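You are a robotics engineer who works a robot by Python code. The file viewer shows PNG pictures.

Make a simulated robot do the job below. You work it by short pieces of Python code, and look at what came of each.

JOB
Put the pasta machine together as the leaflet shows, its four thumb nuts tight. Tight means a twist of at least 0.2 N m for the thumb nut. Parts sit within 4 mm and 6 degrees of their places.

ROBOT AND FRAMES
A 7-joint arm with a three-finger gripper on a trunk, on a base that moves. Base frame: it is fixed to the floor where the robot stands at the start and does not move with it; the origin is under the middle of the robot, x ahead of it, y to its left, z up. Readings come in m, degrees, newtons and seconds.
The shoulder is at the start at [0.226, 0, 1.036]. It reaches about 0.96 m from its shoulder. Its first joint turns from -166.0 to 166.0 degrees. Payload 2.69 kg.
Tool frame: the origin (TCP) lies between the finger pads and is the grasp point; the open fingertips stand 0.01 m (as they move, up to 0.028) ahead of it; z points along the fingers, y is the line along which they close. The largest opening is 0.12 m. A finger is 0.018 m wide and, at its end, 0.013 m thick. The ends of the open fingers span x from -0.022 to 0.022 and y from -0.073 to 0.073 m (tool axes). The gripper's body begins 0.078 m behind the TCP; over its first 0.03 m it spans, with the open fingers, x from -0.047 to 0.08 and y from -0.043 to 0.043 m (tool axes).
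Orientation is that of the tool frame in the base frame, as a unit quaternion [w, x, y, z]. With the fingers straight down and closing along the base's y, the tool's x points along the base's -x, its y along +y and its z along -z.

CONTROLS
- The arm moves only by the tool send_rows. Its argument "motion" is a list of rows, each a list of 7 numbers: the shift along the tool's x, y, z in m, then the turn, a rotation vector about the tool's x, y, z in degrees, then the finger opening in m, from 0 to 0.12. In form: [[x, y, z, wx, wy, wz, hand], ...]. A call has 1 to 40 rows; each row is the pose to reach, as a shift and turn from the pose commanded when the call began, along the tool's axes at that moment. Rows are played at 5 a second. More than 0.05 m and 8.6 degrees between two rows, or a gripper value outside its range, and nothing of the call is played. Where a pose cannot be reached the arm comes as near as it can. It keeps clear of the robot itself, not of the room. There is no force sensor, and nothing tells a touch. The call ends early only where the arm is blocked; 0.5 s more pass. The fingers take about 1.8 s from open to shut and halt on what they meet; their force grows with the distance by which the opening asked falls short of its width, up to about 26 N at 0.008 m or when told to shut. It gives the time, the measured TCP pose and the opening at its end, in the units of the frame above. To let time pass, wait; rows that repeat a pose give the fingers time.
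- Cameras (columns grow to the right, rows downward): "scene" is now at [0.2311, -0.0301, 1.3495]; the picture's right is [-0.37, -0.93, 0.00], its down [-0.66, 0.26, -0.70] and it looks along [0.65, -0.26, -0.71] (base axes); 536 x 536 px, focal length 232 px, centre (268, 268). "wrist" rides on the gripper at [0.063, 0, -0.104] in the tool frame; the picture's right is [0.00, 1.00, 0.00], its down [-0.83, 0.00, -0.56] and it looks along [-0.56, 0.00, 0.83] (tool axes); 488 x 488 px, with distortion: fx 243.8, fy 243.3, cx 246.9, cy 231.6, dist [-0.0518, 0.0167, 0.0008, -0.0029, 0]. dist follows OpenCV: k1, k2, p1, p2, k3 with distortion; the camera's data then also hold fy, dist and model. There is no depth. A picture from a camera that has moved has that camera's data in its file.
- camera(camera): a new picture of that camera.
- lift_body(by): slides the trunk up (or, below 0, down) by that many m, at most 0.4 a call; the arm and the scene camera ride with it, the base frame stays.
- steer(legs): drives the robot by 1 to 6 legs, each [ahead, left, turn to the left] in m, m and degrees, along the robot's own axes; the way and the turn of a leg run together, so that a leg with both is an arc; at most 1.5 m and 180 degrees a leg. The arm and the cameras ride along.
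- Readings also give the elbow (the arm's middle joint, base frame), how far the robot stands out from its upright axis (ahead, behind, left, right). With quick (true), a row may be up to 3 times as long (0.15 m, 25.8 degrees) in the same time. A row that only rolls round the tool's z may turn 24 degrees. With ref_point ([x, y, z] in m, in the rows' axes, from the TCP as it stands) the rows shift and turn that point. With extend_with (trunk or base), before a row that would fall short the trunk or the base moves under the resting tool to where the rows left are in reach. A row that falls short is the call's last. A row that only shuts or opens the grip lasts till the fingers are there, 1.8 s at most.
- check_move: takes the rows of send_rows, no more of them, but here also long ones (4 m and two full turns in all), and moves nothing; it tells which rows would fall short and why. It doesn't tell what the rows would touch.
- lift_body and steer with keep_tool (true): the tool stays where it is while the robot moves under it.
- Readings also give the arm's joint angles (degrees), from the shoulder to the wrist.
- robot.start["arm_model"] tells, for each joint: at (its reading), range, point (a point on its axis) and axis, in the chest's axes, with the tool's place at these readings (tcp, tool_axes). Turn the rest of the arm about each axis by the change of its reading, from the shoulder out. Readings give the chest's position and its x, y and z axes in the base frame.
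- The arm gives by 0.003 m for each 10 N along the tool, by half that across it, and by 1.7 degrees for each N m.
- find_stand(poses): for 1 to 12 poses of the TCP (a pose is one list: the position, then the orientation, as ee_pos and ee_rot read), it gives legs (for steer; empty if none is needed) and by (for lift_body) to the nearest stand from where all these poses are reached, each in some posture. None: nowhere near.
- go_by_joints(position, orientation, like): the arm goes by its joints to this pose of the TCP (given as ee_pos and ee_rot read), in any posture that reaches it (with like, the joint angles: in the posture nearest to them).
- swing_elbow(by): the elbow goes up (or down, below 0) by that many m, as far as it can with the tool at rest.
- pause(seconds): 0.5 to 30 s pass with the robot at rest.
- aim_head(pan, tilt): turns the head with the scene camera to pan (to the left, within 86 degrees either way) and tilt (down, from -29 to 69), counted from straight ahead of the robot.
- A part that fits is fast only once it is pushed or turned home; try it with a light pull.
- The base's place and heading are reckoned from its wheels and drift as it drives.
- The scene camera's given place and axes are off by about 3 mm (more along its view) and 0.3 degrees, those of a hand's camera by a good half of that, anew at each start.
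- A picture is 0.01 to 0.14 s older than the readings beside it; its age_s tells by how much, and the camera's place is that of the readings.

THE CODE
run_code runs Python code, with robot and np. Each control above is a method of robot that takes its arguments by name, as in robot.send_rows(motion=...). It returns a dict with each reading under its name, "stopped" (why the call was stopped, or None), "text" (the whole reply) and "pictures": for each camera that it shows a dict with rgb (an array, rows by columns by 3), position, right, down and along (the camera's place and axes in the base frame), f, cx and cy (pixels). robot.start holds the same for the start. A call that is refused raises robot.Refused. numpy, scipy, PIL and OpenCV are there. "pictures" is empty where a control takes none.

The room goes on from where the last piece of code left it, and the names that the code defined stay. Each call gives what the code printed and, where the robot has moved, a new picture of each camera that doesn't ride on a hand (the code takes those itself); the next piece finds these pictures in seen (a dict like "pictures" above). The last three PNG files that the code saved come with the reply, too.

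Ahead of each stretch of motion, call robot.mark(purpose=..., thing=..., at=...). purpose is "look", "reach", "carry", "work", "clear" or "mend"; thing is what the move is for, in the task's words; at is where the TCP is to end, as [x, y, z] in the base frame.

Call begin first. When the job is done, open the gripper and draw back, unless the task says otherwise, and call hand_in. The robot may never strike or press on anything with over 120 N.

Request:
begin()

```text
The code runs in /workdir/runs/start0.
time: 0.0
ee_pos: [0.2944, -0.3084, 1.0868]
ee_rot: [0.0, 0.001, 1.0, 0.0]
gripper_width: 0.1201
joint angles: [8.9, 112.6, 53.2, 119.0, 50.7, 107.3, 38.3]
elbow: [0.5409, -0.0762, 1.1927]
trunk travel left (down, up): [-0.613, 0.0]
robot x, y, heading: [-0.0002, -0.0017, 0.4]
stands out: [0.616, 0.306, 0.306, 0.39]
chest position: [0.1265, -0.0006, 1.0365]
chest axes: [[1.0, 0.0, 0.0], [0.0, 1.0, 0.0], [0.0, 0.0, 1.0]]
head pan, tilt: [-21.8, 45.5]
at 0 s; pictures: scene
```

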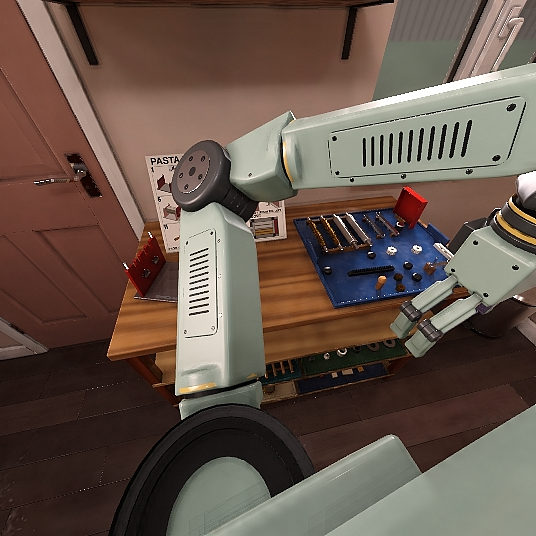

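```python
import numpy as np, cv2
from PIL import Image
print(robot.start.keys())
for k,v in robot.start.items():
    if k not in('pictures','text'): print(k,v)
p=robot.start['pictures']
for c in p: print(c,{k:v for k,v in p[c].items() if k!='rgb'})
r=robot.camera(camera='wrist')
print(r['text'])
w=r['pictures']['wrist']
print({k:v for k,v in w.items() if k!='rgb'})
Image.fromarray(w['rgb']).resize((976,976),Image.LANCZOS).save('w0.png')
Image.fromarray(p['scene']['rgb']).crop((100,120,500,400)).resize((1600,1120),Image.LANCZOS).save('s0.png')
```

```text
dict_keys(['stopped', 'text', 'time', 'ee_pos', 'ee_rot', 'gripper_width', 'joint angles', 'elbow', 'trunk travel left (down, up)', 'robot x, y, heading', 'stands out', 'chest position', 'chest axes', 'head pan, tilt', 'pictures', 'arm_model'])
stopped None
time 0.0
ee_pos [0.2944, -0.3084, 1.0868]
ee_rot [0.0, 0.001, 1.0, 0.0]
gripper_width 0.1201
joint angles [8.9, 112.6, 53.2, 119.0, 50.7, 107.3, 38.3]
elbow [0.5409, -0.0762, 1.1927]
trunk travel left (down, up) [-0.613, 0.0]
robot x, y, heading [-0.0002, -0.0017, 0.4]
stands out [0.616, 0.306, 0.306, 0.39]
chest position [0.1265, -0.0006, 1.0365]
chest axes [[1.0, 0.0, 0.0], [0.0, 1.0, 0.0], [0.0, 0.0, 1.0]]
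head pan, tilt [-21.8, 45.5]
arm_model {'at': [8.93, 112.62, 53.18, 118.96, 50.72, 107.32, 38.27], 'range': [[-164.0, 164.0], [-66.0, 124.0], [-147.0, 147.0], [2.0, 147.0], [-164.0, 164.0], [-115.0, 115.0], [-172.0, 172.0]], 'point': [[0.1, 0.0, 0.1], [0.1, 0.0, 0.0], [0.1985, -0.0155, 0.0415], [0.4159, -0.0782, 0.158], [0.3517, -0.1636, 0.2136], [0.1682, -0.3084, 0.2865], [0.1682, -0.3084, 0.2165]], 'axis': [[0.0, 0.0, -1.0], [-0.1552, -0.9879, 0.0], [0.9119, -0.1432, 0.3846], [0.2111, -0.6398, -0.7389], [-0.7494, -0.5913, 0.2979], [0.6194, -0.7851, 0.0], [-0.0001, -0.0001, -1.0]], 'slides': [False, False, False, False, False, False, False], 'tcp': [0.1682, -0.3084, 0.0511], 'tool_axes': [[-1.0, -0.0001, 0.0001], [-0.0001, 1.0, -0.0001], [-0.0001, -0.0001, -1.0]]}
scene {'position': array([ 0.2311, -0.0301,  1.3495]), 'right': array([-0.3715, -0.9285,  0.    ]), 'down': array([-0.6621,  0.2649, -0.7011]), 'along': array([ 0.6509, -0.2604, -0.7131]), 'f': 232.3, 'cx': 268.0, 'cy': 268.0, 'age_s': 0.036}
wrist {'position': array([ 0.2308, -0.3099,  1.1917]), 'right': array([-4.3e-03,  1.0e+00, -6.0e-04]), 'down': array([0.8318, 0.0039, 0.5551]), 'along': array([ 0.5551,  0.002 , -0.8318]), 'f': 243.8, 'cx': 246.9, 'cy': 231.6, 'fy': 243.3, 'dist': array([-0.0518,  0.0167,  0.0008, -0.0029,  0.    ]), 'model': 'radial', 'age_s': 0.024}
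taken
{'position': array([ 0.2308, -0.3099,  1.1917]), 'right': array([-4.3e-03,  1.0e+00, -6.0e-04]), 'down': array([0.8318, 0.0039, 0.5551]), 'along': array([ 0.5551,  0.002 , -0.8318]), 'f': 243.8, 'cx': 246.9, 'cy': 231.6, 'fy': 243.3, 'dist': array([-0.0518,  0.0167,  0.0008, -0.0029,  0.    ]), 'model': 'radial', 'age_s': 0.024}
at 0 s; pictures: w0.png, s0.png
```

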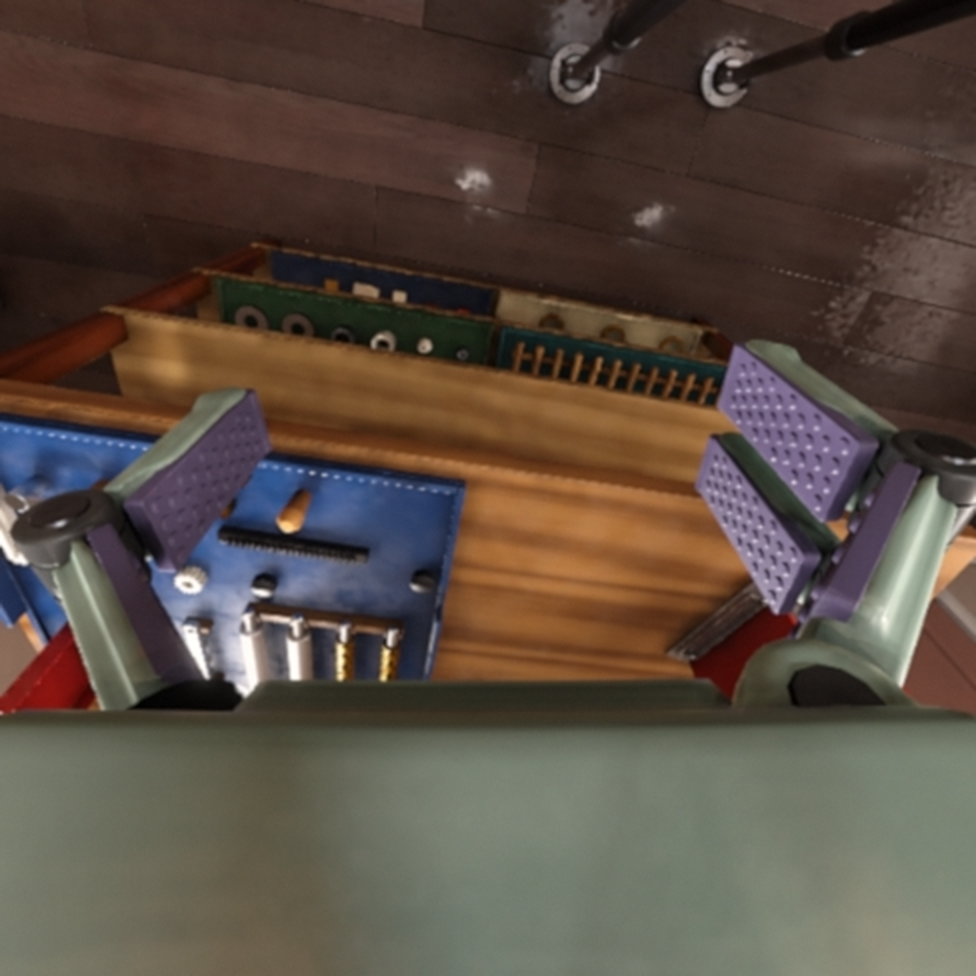

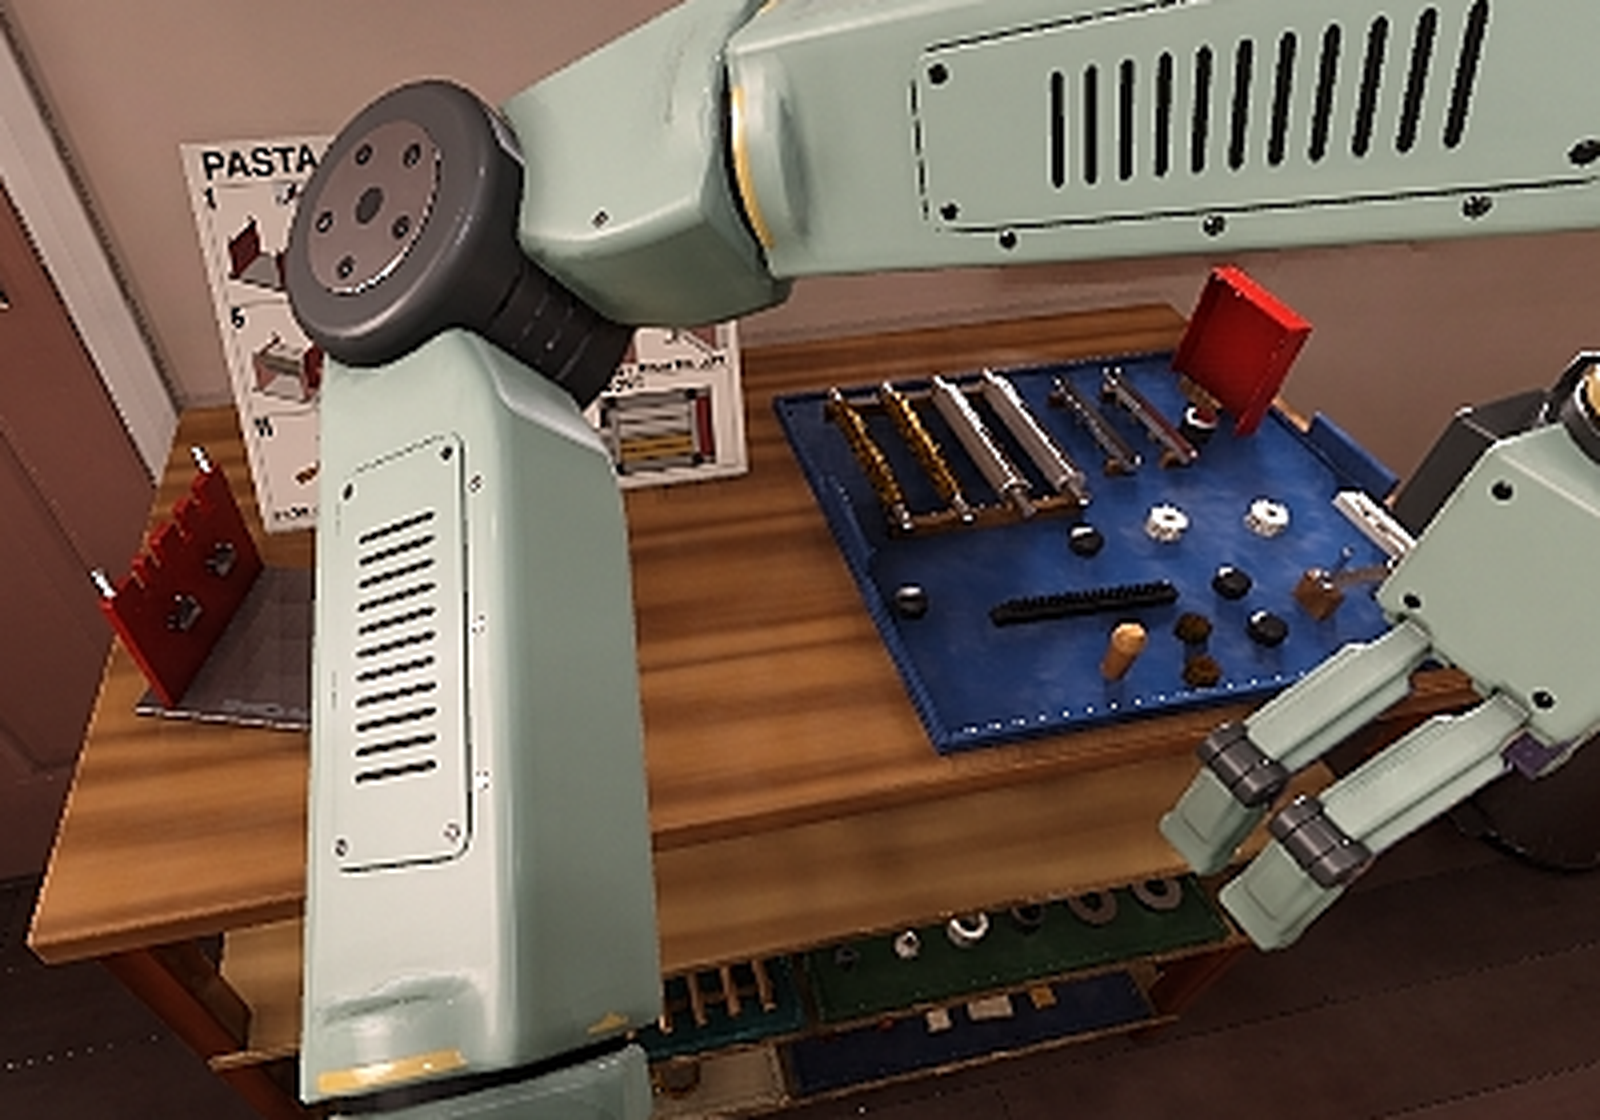

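```python
from scipy.spatial.transform import Rotation as Rot
from scipy.optimize import least_squares
def camR(c): return np.array([c['right'],c['down'],c['along']],float)
def camK(c): return np.array([[c['f'],0,c['cx']],[0,c.get('fy',c['f']),c['cy']],[0,0,1.]])
def camD(c): return np.array(c.get('dist',np.zeros(5)),float)
def ray(c,uv):
    n=cv2.undistortPointsIter(np.array([[uv]],float),camK(c),camD(c),None,None,(3,50,1e-9))[0,0]
    d=camR(c).T@np.array([n[0],n[1],1]); return np.array(c['position'],float),d/np.linalg.norm(d)
def proj(c,P):
    P=np.atleast_2d(np.array(P,float)); Q=(P-c['position'])@camR(c).T
    uv,_=cv2.projectPoints(Q.reshape(-1,1,3),np.zeros(3),np.zeros(3),camK(c),camD(c)); return uv.reshape(-1,2)
def onz(c,uv,z):
    o,d=ray(c,uv); return o+d*(z-o[2])/d[2]
def tri(*obs):
    A=np.zeros((3,3));b=np.zeros(3);L=[]
    for c,uv in obs:
        o,d=ray(c,uv);M=np.eye(3)-np.outer(d,d);A+=M;b+=M@o;L.append((o,M))
    P=np.linalg.solve(A,b); return P,[round(float(np.linalg.norm(M@(P-o)))*1000,1) for o,M in L]
S0=p['scene'];W0=w
np.set_printoptions(precision=4,suppress=True)
def sc(u,v): return (100+u/4-.5+.125,120+v/4-.5+.125)
def wc(u,v): return (u/2-.25,v/2-.25)
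print('tray corner',tri((S0,sc(943,752)),(W0,wc(466,482))))
print('nut',tri((S0,sc(910,600)),(W0,wc(424,581))))
print('nut2',tri((S0,sc(1085,538)),(W0,wc(264,586))))
print('gear',tri((S0,sc(1166,520)),(W0,wc(190,580))))
for n,uv in dict(tl=(30,945),tbl=(180,410),tbr=(1170,303),basec=(137,712),lfl=(268,530),lfr=(747,473),tfr=(1420,690),trayBL=(775,398)).items():
    for z in (0.72,0.76): print(n,onz(S0,sc(*uv),z))
```

```text
tray corner (array([ 0.5018, -0.3363,  0.8208]), [2.3, 2.3])
nut (array([ 0.6257, -0.3845,  0.8314]), [3.0, 3.0])
nut2 (array([ 0.6365, -0.5602,  0.8294]), [2.0, 2.0])
gear (array([ 0.6323, -0.6432,  0.8258]), [2.0, 2.0])
tl [0.6543 0.2806 0.72  ]
tl [0.6274 0.2608 0.76  ]
tbl [1.3035 0.1675 0.72  ]
tbl [1.2354 0.155  0.76  ]
tbr [ 1.0715 -1.0999  0.72  ]
tbr [ 1.0181 -1.0319  0.76  ]
basec [0.8437 0.2127 0.72  ]
basec [0.8048 0.1972 0.76  ]
lfl [1.0433 0.0898 0.72  ]
lfl [0.9917 0.0822 0.76  ]
lfr [ 0.9468 -0.4026  0.72  ]
lfr [ 0.9013 -0.379   0.76  ]
tfr [ 0.4583 -0.8141  0.72  ]
tfr [ 0.4439 -0.7643  0.76  ]
trayBL [ 1.0654 -0.4948  0.72  ]
trayBL [ 1.0124 -0.4653  0.76  ]
at 0 s; pictures: none, as the robot has not moved
```

```python
for n,uv in dict(tl=(30,945),tf2=(660,835),tbl=(180,410),tbr=(1170,303),basec=(137,712),basec2=(268,568),lfl=(268,530),lfr=(747,473),tfr=(1420,675),trayBL=(775,398),trayFL=(943,752),cover=(1243,432),hinge=(1390,540)).items():
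    print(n,onz(S0,sc(*uv),0.812))
am=robot.start['arm_model']
def fk(q,chest=None):
    T=np.eye(4);pts=[]
    for i in range(7):
        a=np.array(am['axis'][i]);a/=np.linalg.norm(a);pt=np.array(am['point'][i])
        pts.append((T@np.r_[pt,1])[:3])
        R=Rot.from_rotvec(a*np.radians(q[i]-am['at'][i])).as_matrix()
        M=np.eye(4);M[:3,:3]=R;M[:3,3]=pt-R@pt;T=T@M
    M=np.eye(4);M[:3,:3]=np.array(am['tool_axes']).T;M[:3,3]=am['tcp']
    return T@M,np.array(pts)
T,pts=fk([0,0,0,0,0,0,0]);print(T,pts)
T,pts=fk([0,90,0,90,0,0,0]);print(T,pts)
```

```text
tl [0.5925 0.2352 0.812 ]
tf2 [ 0.5218 -0.137   0.812 ]
tbl [1.1468 0.1387 0.812 ]
tbr [ 0.9487 -0.9435  0.812 ]
basec [0.7542 0.1772 0.812 ]
basec2 [0.875  0.0764 0.812 ]
lfl [0.9246 0.0723 0.812 ]
lfr [ 0.8422 -0.3482  0.812 ]
tfr [ 0.4354 -0.7123  0.812 ]
trayBL [ 0.9435 -0.4269  0.812 ]
trayFL [ 0.5088 -0.3429  0.812 ]
cover [ 0.7205 -0.826   0.812 ]
hinge [ 0.5527 -0.8224  0.812 ]
[[-1.     -0.0001 -0.      0.1   ]
 [-0.0001  1.      0.      0.0001]
 [ 0.      0.     -1.     -0.9555]
 [ 0.      0.      0.      1.    ]] [[ 0.1     0.      0.1   ]
 [ 0.1     0.      0.    ]
 [ 0.1    -0.     -0.108 ]
 [ 0.1352  0.     -0.36  ]
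 [ 0.1     0.     -0.4752]
 [ 0.1     0.     -0.7201]
 [ 0.1     0.     -0.7901]]
[[ 1.      0.      0.      0.4952]
 [-0.      1.      0.0001  0.0001]
 [-0.     -0.0001  1.      0.6307]
 [ 0.      0.      0.      1.    ]] [[ 0.1     0.      0.1   ]
 [ 0.1     0.      0.    ]
 [ 0.208  -0.     -0.    ]
 [ 0.46    0.0001  0.0352]
 [ 0.4953  0.0001  0.1504]
 [ 0.4953  0.0001  0.3953]
 [ 0.4952  0.0001  0.4653]]
at 0 s; pictures: none, as the robot has not moved
```

```python
from scipy.spatial.transform import Slerp
R0=np.diag([-1.,1,-1])
def Rz(a): return Rot.from_euler('z',a,degrees=True).as_matrix()
def Ry(a): return Rot.from_euler('y',a,degrees=True).as_matrix()
def Rx(a): return Rot.from_euler('x',a,degrees=True).as_matrix()
def ori(h,tilt=0,roll=0): return Rz(h)@Ry(-tilt)@R0@Rz(roll)
def q2R(q): return Rot.from_quat([q[1],q[2],q[3],q[0]]).as_matrix()
def R2q(R): x=Rot.from_matrix(R).as_quat(); return [float(x[3]),float(x[0]),float(x[1]),float(x[2])]
def ang(Ra,Rb): return np.degrees(Rot.from_matrix(Ra.T@Rb).magnitude())
class St: pass
st=St(); st.last=robot.start; st.p=np.array(robot.start['ee_pos']); st.R=q2R(robot.start['ee_rot']); st.g=0.12
def sync(r=None):
    r=r or st.last; st.p=np.array(r['ee_pos']); st.R=q2R(r['ee_rot'])
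def show(r):
    st.last=r
    pm=np.array(r['ee_pos']);Rm=q2R(r['ee_rot'])
    print('t',r['time'],'stopped',r['stopped'],'pos',pm,'err mm',np.round((pm-st.p)*1000,1),'rot err',np.round(np.degrees(Rot.from_matrix(Rm@st.R.T).as_rotvec()),2),'w',r['gripper_width'],'q',r['joint angles'],'elbow',r['elbow'])
def torows(poses):
    return [[*map(float,st.R.T@(p-st.p)),*map(float,np.degrees(Rot.from_matrix(st.R.T@R).as_rotvec())),float(g)] for p,R,g in poses]
def path(wps,v=0.04,wv=7.5,blend=0.03,start=None,ease=True):
    """wps: (p,R,g[,v]) ; dense polyline, corners rounded, resampled to rows"""
    cur=start or (st.p,st.R,st.g); P=[np.array(cur[0],float)];Rs=[cur[1]];G=[cur[2]];V=[v]
    for wp in wps:
        p=P[-1] if wp[0] is None else np.array(wp[0],float); R=Rs[-1] if wp[1] is None else wp[1]; g=G[-1] if len(wp)<3 or wp[2] is None else wp[2]
        P.append(p);Rs.append(R);G.append(g);V.append(wp[3] if len(wp)>3 else v)
    n=len(P)-1
    def seg(i,s):
        rv=Rot.from_matrix(Rs[i].T@Rs[i+1]).as_rotvec()
        return P[i]+(P[i+1]-P[i])*s, Rs[i]@Rot.from_rotvec(rv*s).as_matrix(), G[i]+(G[i+1]-G[i])*s
    L=[np.linalg.norm(P[i+1]-P[i]) for i in range(n)]
    b=[0]+[min(blend,0.45*L[i-1],0.45*L[i]) for i in range(1,n)]+[0]
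    D=[];N=60
    for i in range(n):
        s0=b[i]/L[i] if L[i]>1e-6 else 0; s1=1-(b[i+1]/L[i] if L[i]>1e-6 else 0)
        for s in np.linspace(0,1,N+1)[(1 if i else 0):]:
            p,R,g=seg(i,s)
            if s<s0 and b[i]>0:
                u=0.5+0.5*s/s0; A=P[i]+(P[i-1]-P[i])*b[i]/L[i-1];C=P[i]+(P[i+1]-P[i])*s0; p=(1-u)**2*A+2*u*(1-u)*P[i]+u*u*C
            elif s>s1 and b[i+1]>0:
                u=0.5*(s-s1)/(1-s1); A=P[i]+(P[i+1]-P[i])*s1;C=P[i+1]+(P[i+2]-P[i+1])*b[i+1]/L[i+1]; p=(1-u)**2*A+2*u*(1-u)*P[i+1]+u*u*C
            D.append((p,R,g,V[i+1]))
    c=[0]
    for a,d in zip(D[:-1],D[1:]):
        c.append(c[-1]+max(np.linalg.norm(d[0]-a[0])/d[3],ang(a[1],d[1])/wv,abs(d[2]-a[2])/0.03,1e-9))
    c=np.array(c);T=c[-1]
    e=min(1.0,T/2) if ease else 0
    m=max(1,int(np.ceil(T+e-1e-6)));out=[]
    for k in range(1,m+1):
        t=k/m*(T+e)
        s=(t*t/(2*e) if t<e else (T-(T+e-t)**2/(2*e) if t>T else t-e/2)) if e>0 else t
        j=min(max(np.searchsorted(c,s)-1,0),len(c)-2);u=np.clip((s-c[j])/(c[j+1]-c[j]),0,1);a,d=D[j],D[j+1]
        out.append((a[0]+(d[0]-a[0])*u,a[1]@Rot.from_rotvec(Rot.from_matrix(a[1].T@d[1]).as_rotvec()*u).as_matrix(),a[2]+(d[2]-a[2])*u))
    return out
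def play(poses,**kw):
    for i in range(0,len(poses),40):
        ch=poses[i:i+40]
        r=robot.send_rows(motion=torows(ch),**kw)
        st.p,st.R,st.g=np.array(ch[-1][0]),ch[-1][1],ch[-1][2]
        show(r)
        if r['stopped']:
            print(r['text']); sync(r); return r
    return r
def check(poses):
    k=int(np.ceil(len(poses)/40)); ps=poses[::-1][::k][::-1]
    r=robot.check_move(motion=torows(ps)); print(r['text']); return r
def mark(purpose,thing,at): robot.mark(purpose=purpose,thing=thing,at=[float(x) for x in at])
PIC={}
def snap(name,cam='wrist',s=2,flip=False,save=True):
    r=robot.camera(camera=cam);c=r['pictures'][cam];c['ee_p']=np.array(st.last['ee_pos']);c['ee_R']=q2R(st.last['ee_rot']);PIC[name]=c
    if save:
        im=Image.fromarray(c['rgb']);im=im.resize((im.width*s,im.height*s),Image.LANCZOS)
        if flip: im=im.rotate(180)
        im.save(name+'.png')
    return c
o,d=ray(S0,sc(180,143)); lft=np.array([0.192,0.981,0]); t=(np.array([0.9246,0.0723,0.812])-o)@lft/(d@lft); print('leaflet top left',o+t*d)
CAMP=np.array([0.063,0,-0.104])
Rl=ori(-11,36); camp=np.array([0.63,-0.095,1.06]); pl=camp-Rl@CAMP; print(pl)
ps=path([(pl,Rl,0.12)]);print(len(ps));r=check(ps);print(r.keys())
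```

```text
leaflet top left [1.0669 0.0445 1.0827]
[ 0.74   -0.1164  1.0129]
14
every row is in reach
dict_keys(['stopped', 'text', 'every row is in reach', 'pictures'])
at 0 s; pictures: scene
```

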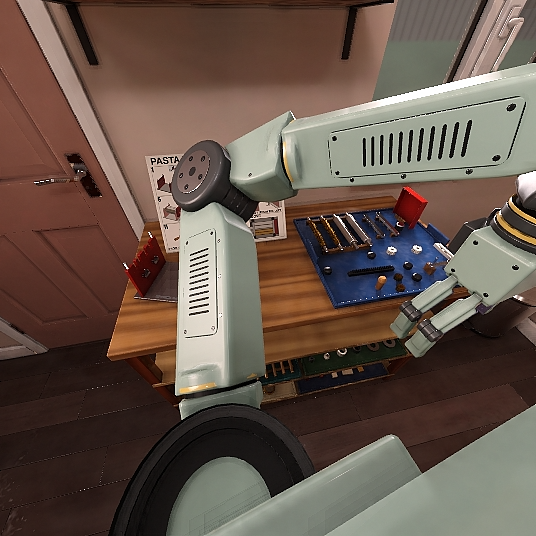

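```python
Rl=ori(-11,46); camp=np.array([0.68,-0.098,1.08]); pl=camp-Rl@CAMP; print(pl)
ps=path([(pl,Rl,0.12)]);r=check(ps)
mark('look','leaflet',pl)
r=play(ps)
c=snap('leaf1',s=3,flip=True)
```

```text
[ 0.7964 -0.1206  1.0531]
every row is in reach
t 3.6 stopped None pos [ 0.795  -0.1188  1.0538] err mm [-1.4  1.8  0.7] rot err [0.06 0.23 0.04] w 0.1201 q [-45.4, 99.0, 67.3, 113.9, 111.6, 82.9, 121.4] elbow [0.4984, 0.2288, 1.1041]
at 4 s; pictures: scene, leaf1.png
```

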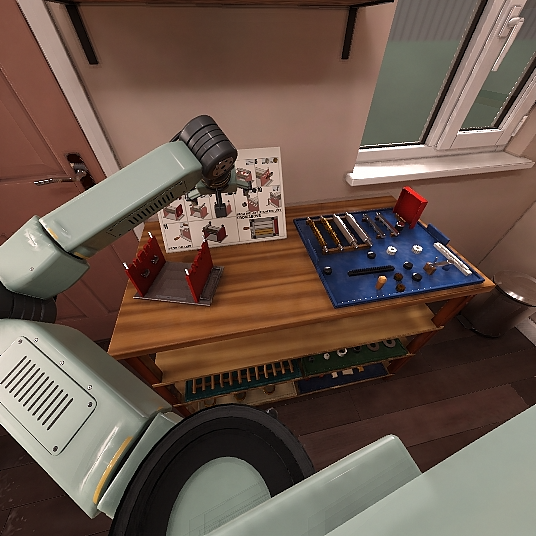

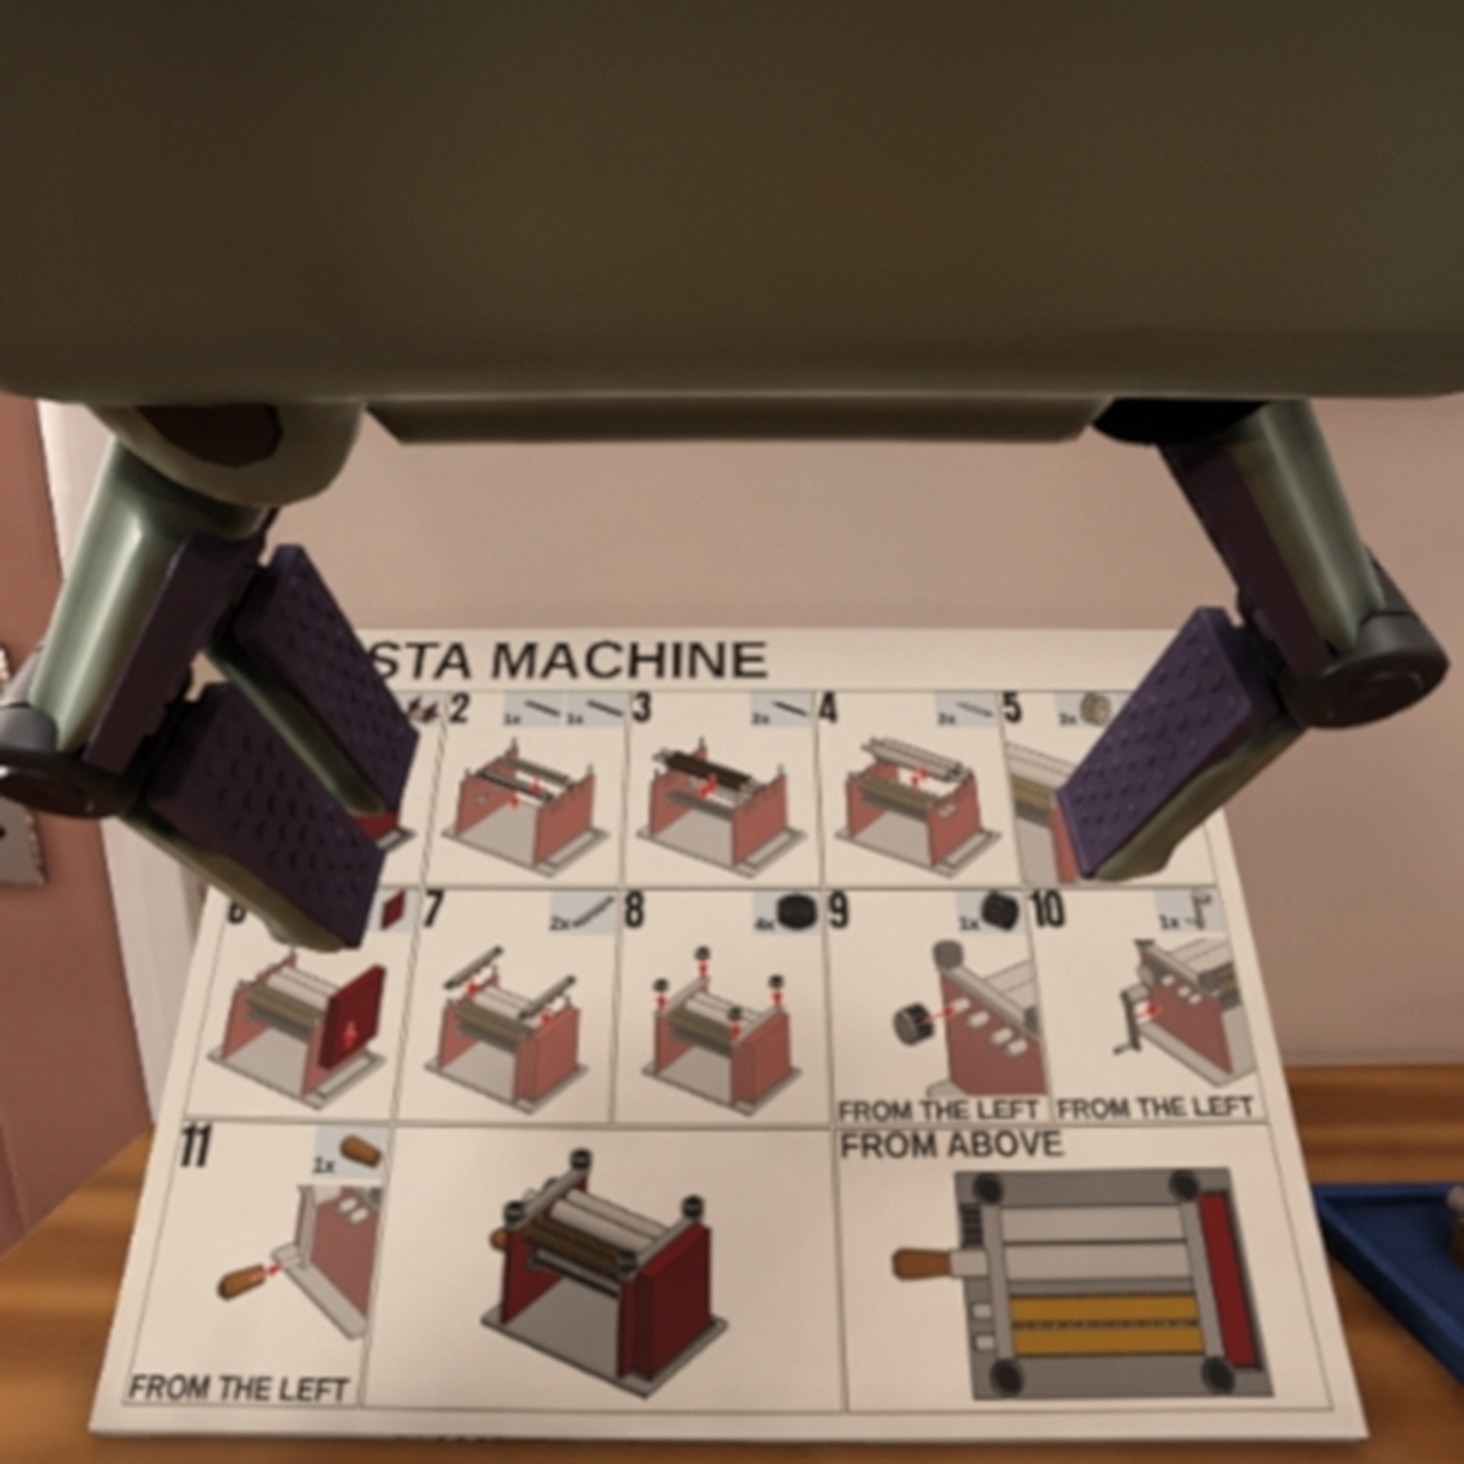

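```python
def avg(name,cam='wrist',n=6):
    c=snap(name,cam,save=False);A=c['rgb'].astype(float)
    for i in range(n-1): A+=robot.camera(camera=cam)['pictures'][cam]['rgb']
    c['rgb']=np.clip(A/n+.5,0,255).astype(np.uint8);c['f32']=(A/n).astype(np.float32);return c
def crop(c,box,s,name,flip=False,gamma=1,sharp=0,pts=None,lines=None,grid=0):
    x0,y0,x1,y1=[int(b) for b in box];a=c.get('f32',c['rgb'].astype(np.float32))
    M=np.array([[s,0,-x0*s+(s-1)/2],[0,s,-y0*s+(s-1)/2]],float)
    if sharp: a=a+sharp*(a-cv2.GaussianBlur(a,(0,0),1.2))
    b=cv2.warpAffine(a,M,(int((x1-x0)*s),int((y1-y0)*s)),flags=cv2.INTER_CUBIC)
    b=(255*(np.clip(b,0,255)/255)**gamma).astype(np.uint8)
    f=lambda u:(int(round((M[0,0]*u[0]+M[0,2])*4)),int(round((M[1,1]*u[1]+M[1,2])*4)))
    if lines is not None:
        for L in lines:
            uv=proj(c,L)
            for u,v in zip(uv[:-1],uv[1:]): cv2.line(b,f(u),f(v),(0,255,0),1,cv2.LINE_AA,2)
    if pts is not None:
        for u in proj(c,pts): cv2.circle(b,f(u),10,(0,255,255),1,cv2.LINE_AA,2)
    if grid:
        for x in range((x0//grid+1)*grid,x1,grid):
            X=f((x,0))[0]//4;cv2.line(b,(X,0),(X,8),(255,255,0),1);cv2.putText(b,str(x),(X-12,20),0,0.4,(255,255,0),1)
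        for y in range((y0//grid+1)*grid,y1,grid):
            Y=f((0,y))[1]//4;cv2.line(b,(0,Y),(8,Y),(255,255,0),1);cv2.putText(b,str(y),(10,Y+4),0,0.4,(255,255,0),1)
    if flip: b=b[::-1,::-1]
    if name: Image.fromarray(b).save(name+'.png')
    return b
c=avg('leaf1');s=avg('s1','scene')
crop(c,(60,105,370,265),5,'a',flip=True,sharp=1.2)
crop(s,(110,140,300,320),7,'b',sharp=0.3)
crop(s,(285,175,505,315),7,'c',sharp=0.3,gamma=0.75)
print(st.last['time'], robot.camera(camera='scene').get('time'))
```

```text
3.6 None
at 4 s; pictures: a.png, b.png, c.png
```

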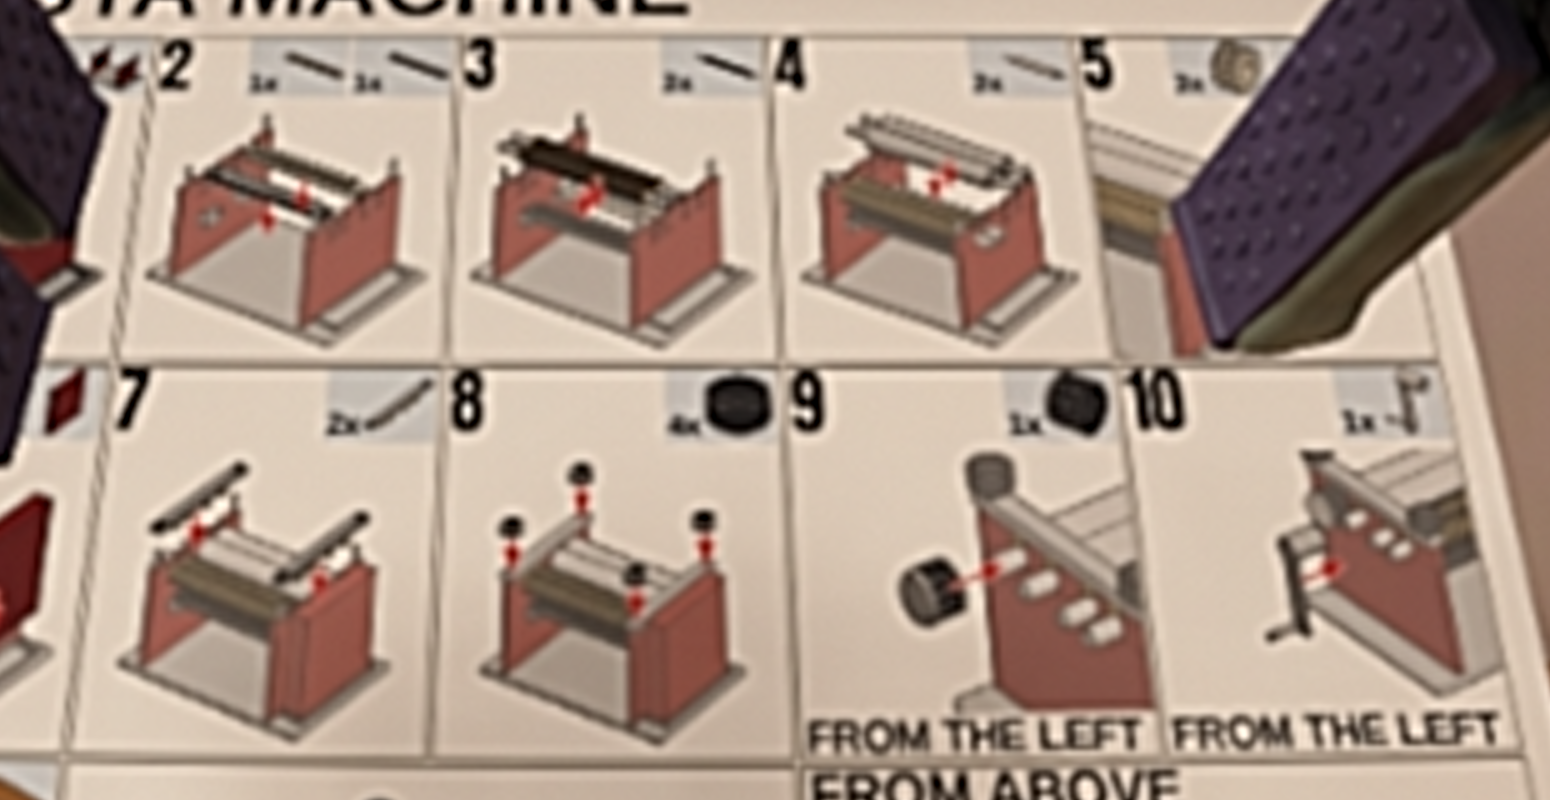

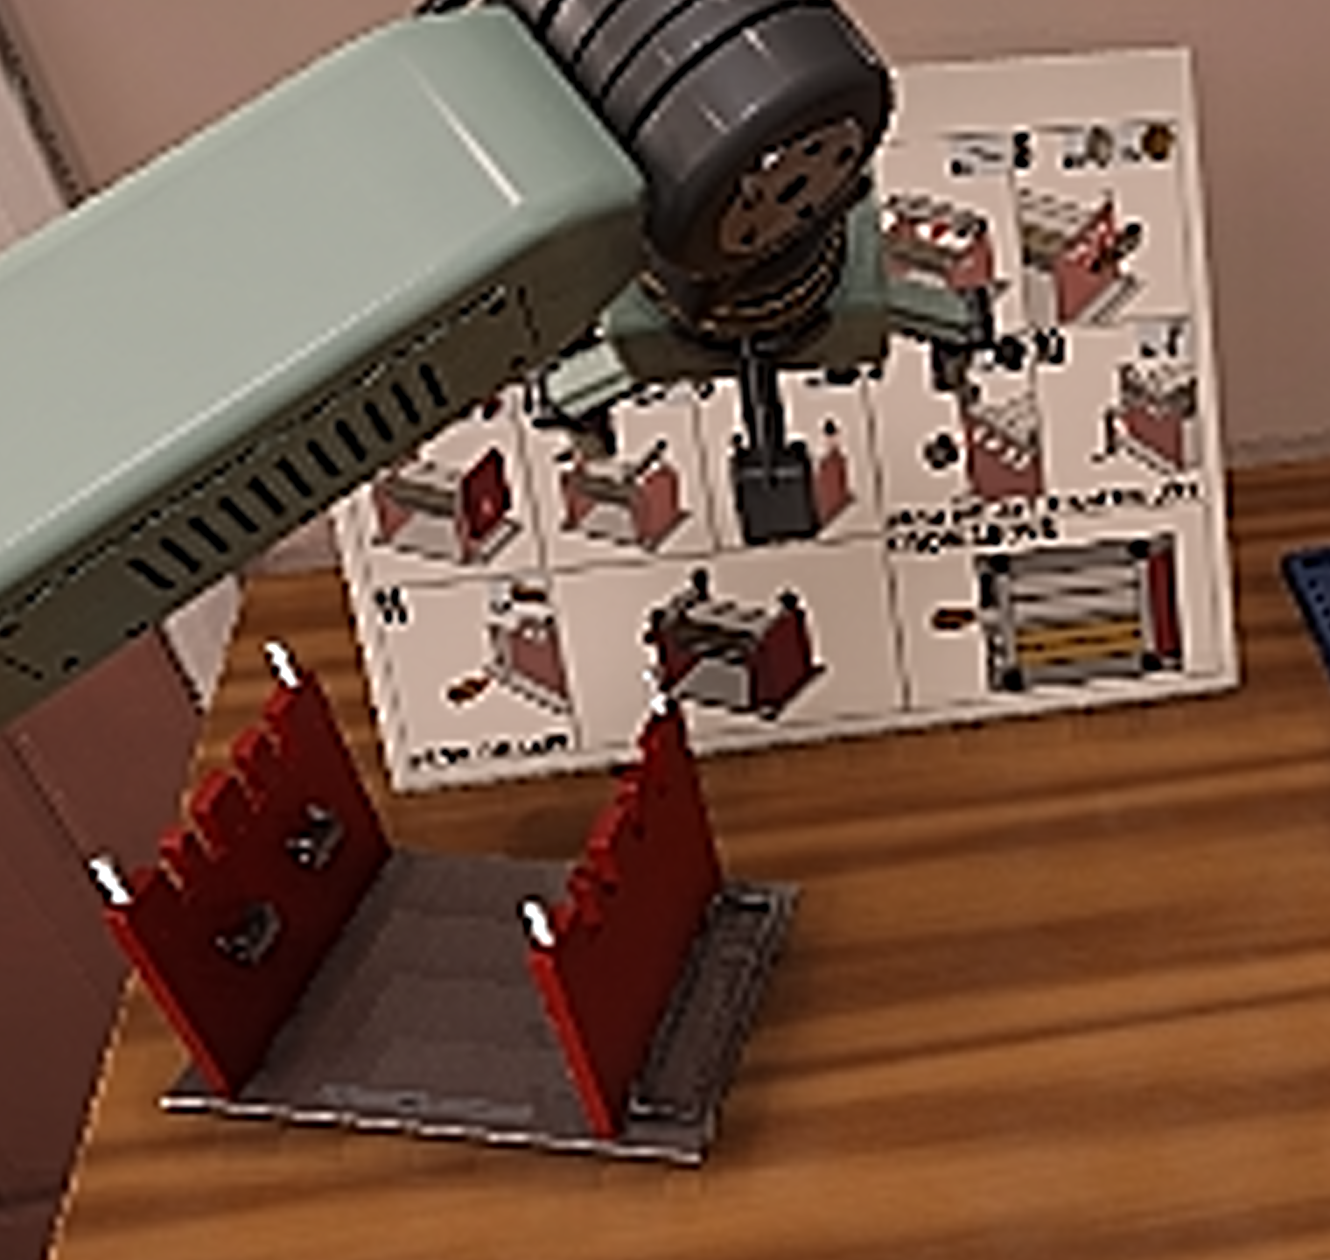

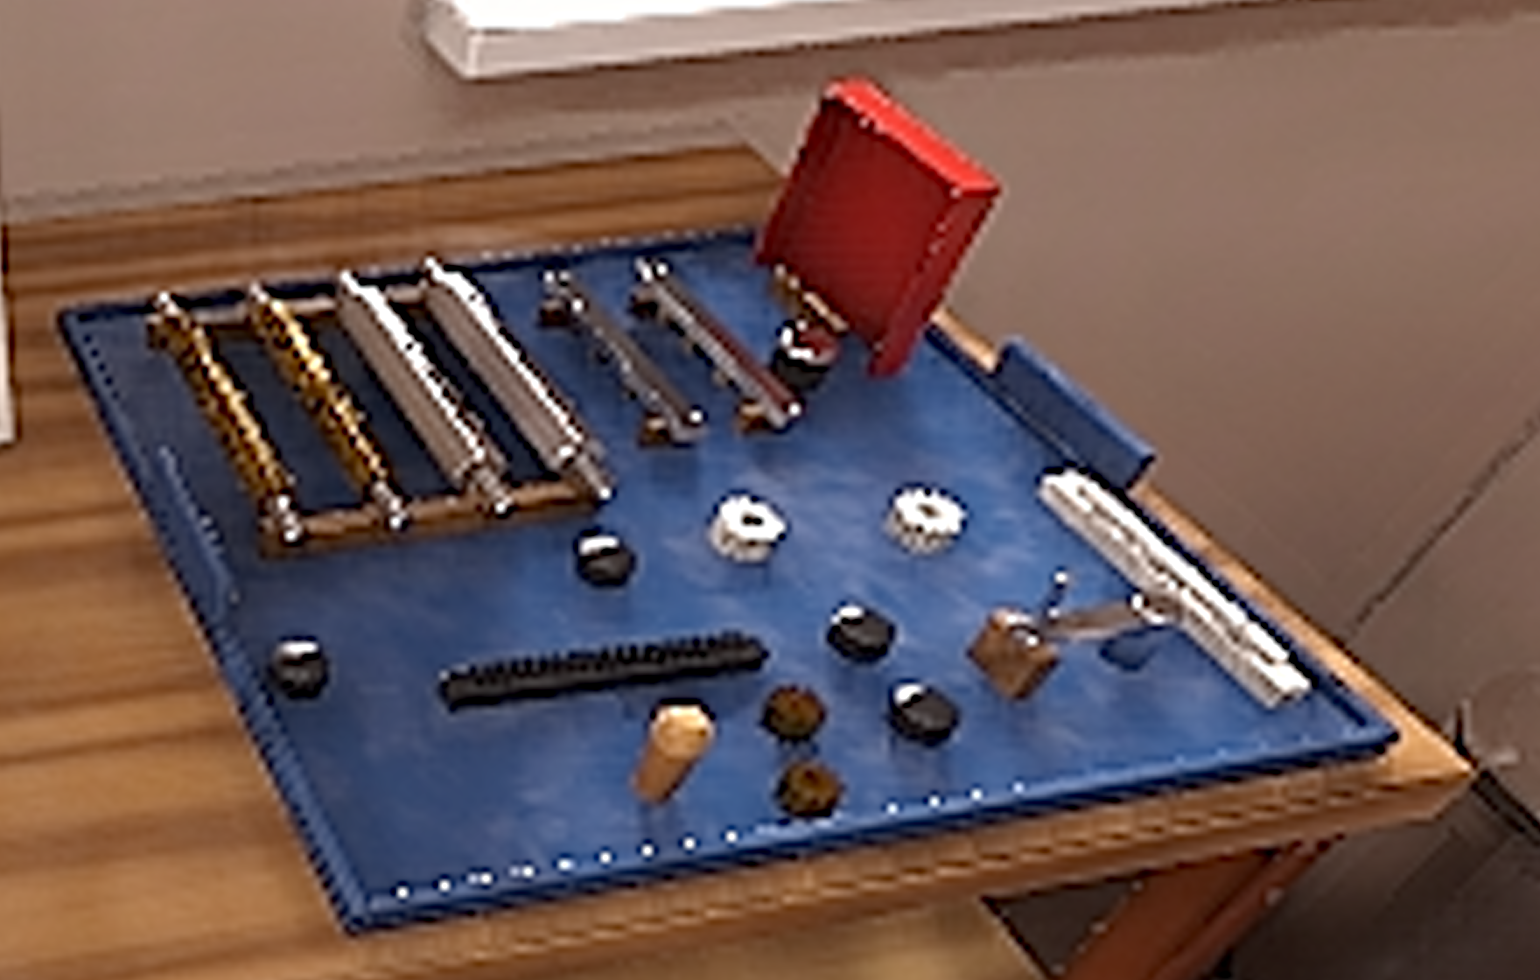

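```python
Rl=ori(-11,58); camp=np.array([0.785,-0.135,1.11]); pl=camp-Rl@CAMP; print(pl)
ps=path([(pl,Rl,0.12)]);r=check(ps)
mark('look','leaflet',pl)
r=play(ps)
c=avg('leaf2')
crop(c,(0,0,250,220),6,'a',flip=True,sharp=1.2)
crop(c,(238,0,488,220),6,'b',flip=True,sharp=1.2)
```

```text
[ 0.9043 -0.1582  1.1083]
every row is in reach
t 5.1 stopped None pos [ 0.905  -0.1561  1.1086] err mm [0.7 2.1 0.3] rot err [ 0.15 -0.03  0.07] w 0.1201 q [-35.2, 100.7, 70.6, 96.2, 123.0, 71.8, 125.8] elbow [0.5285, 0.175, 1.1141]
at 5 s; pictures: scene, a.png, b.png
```

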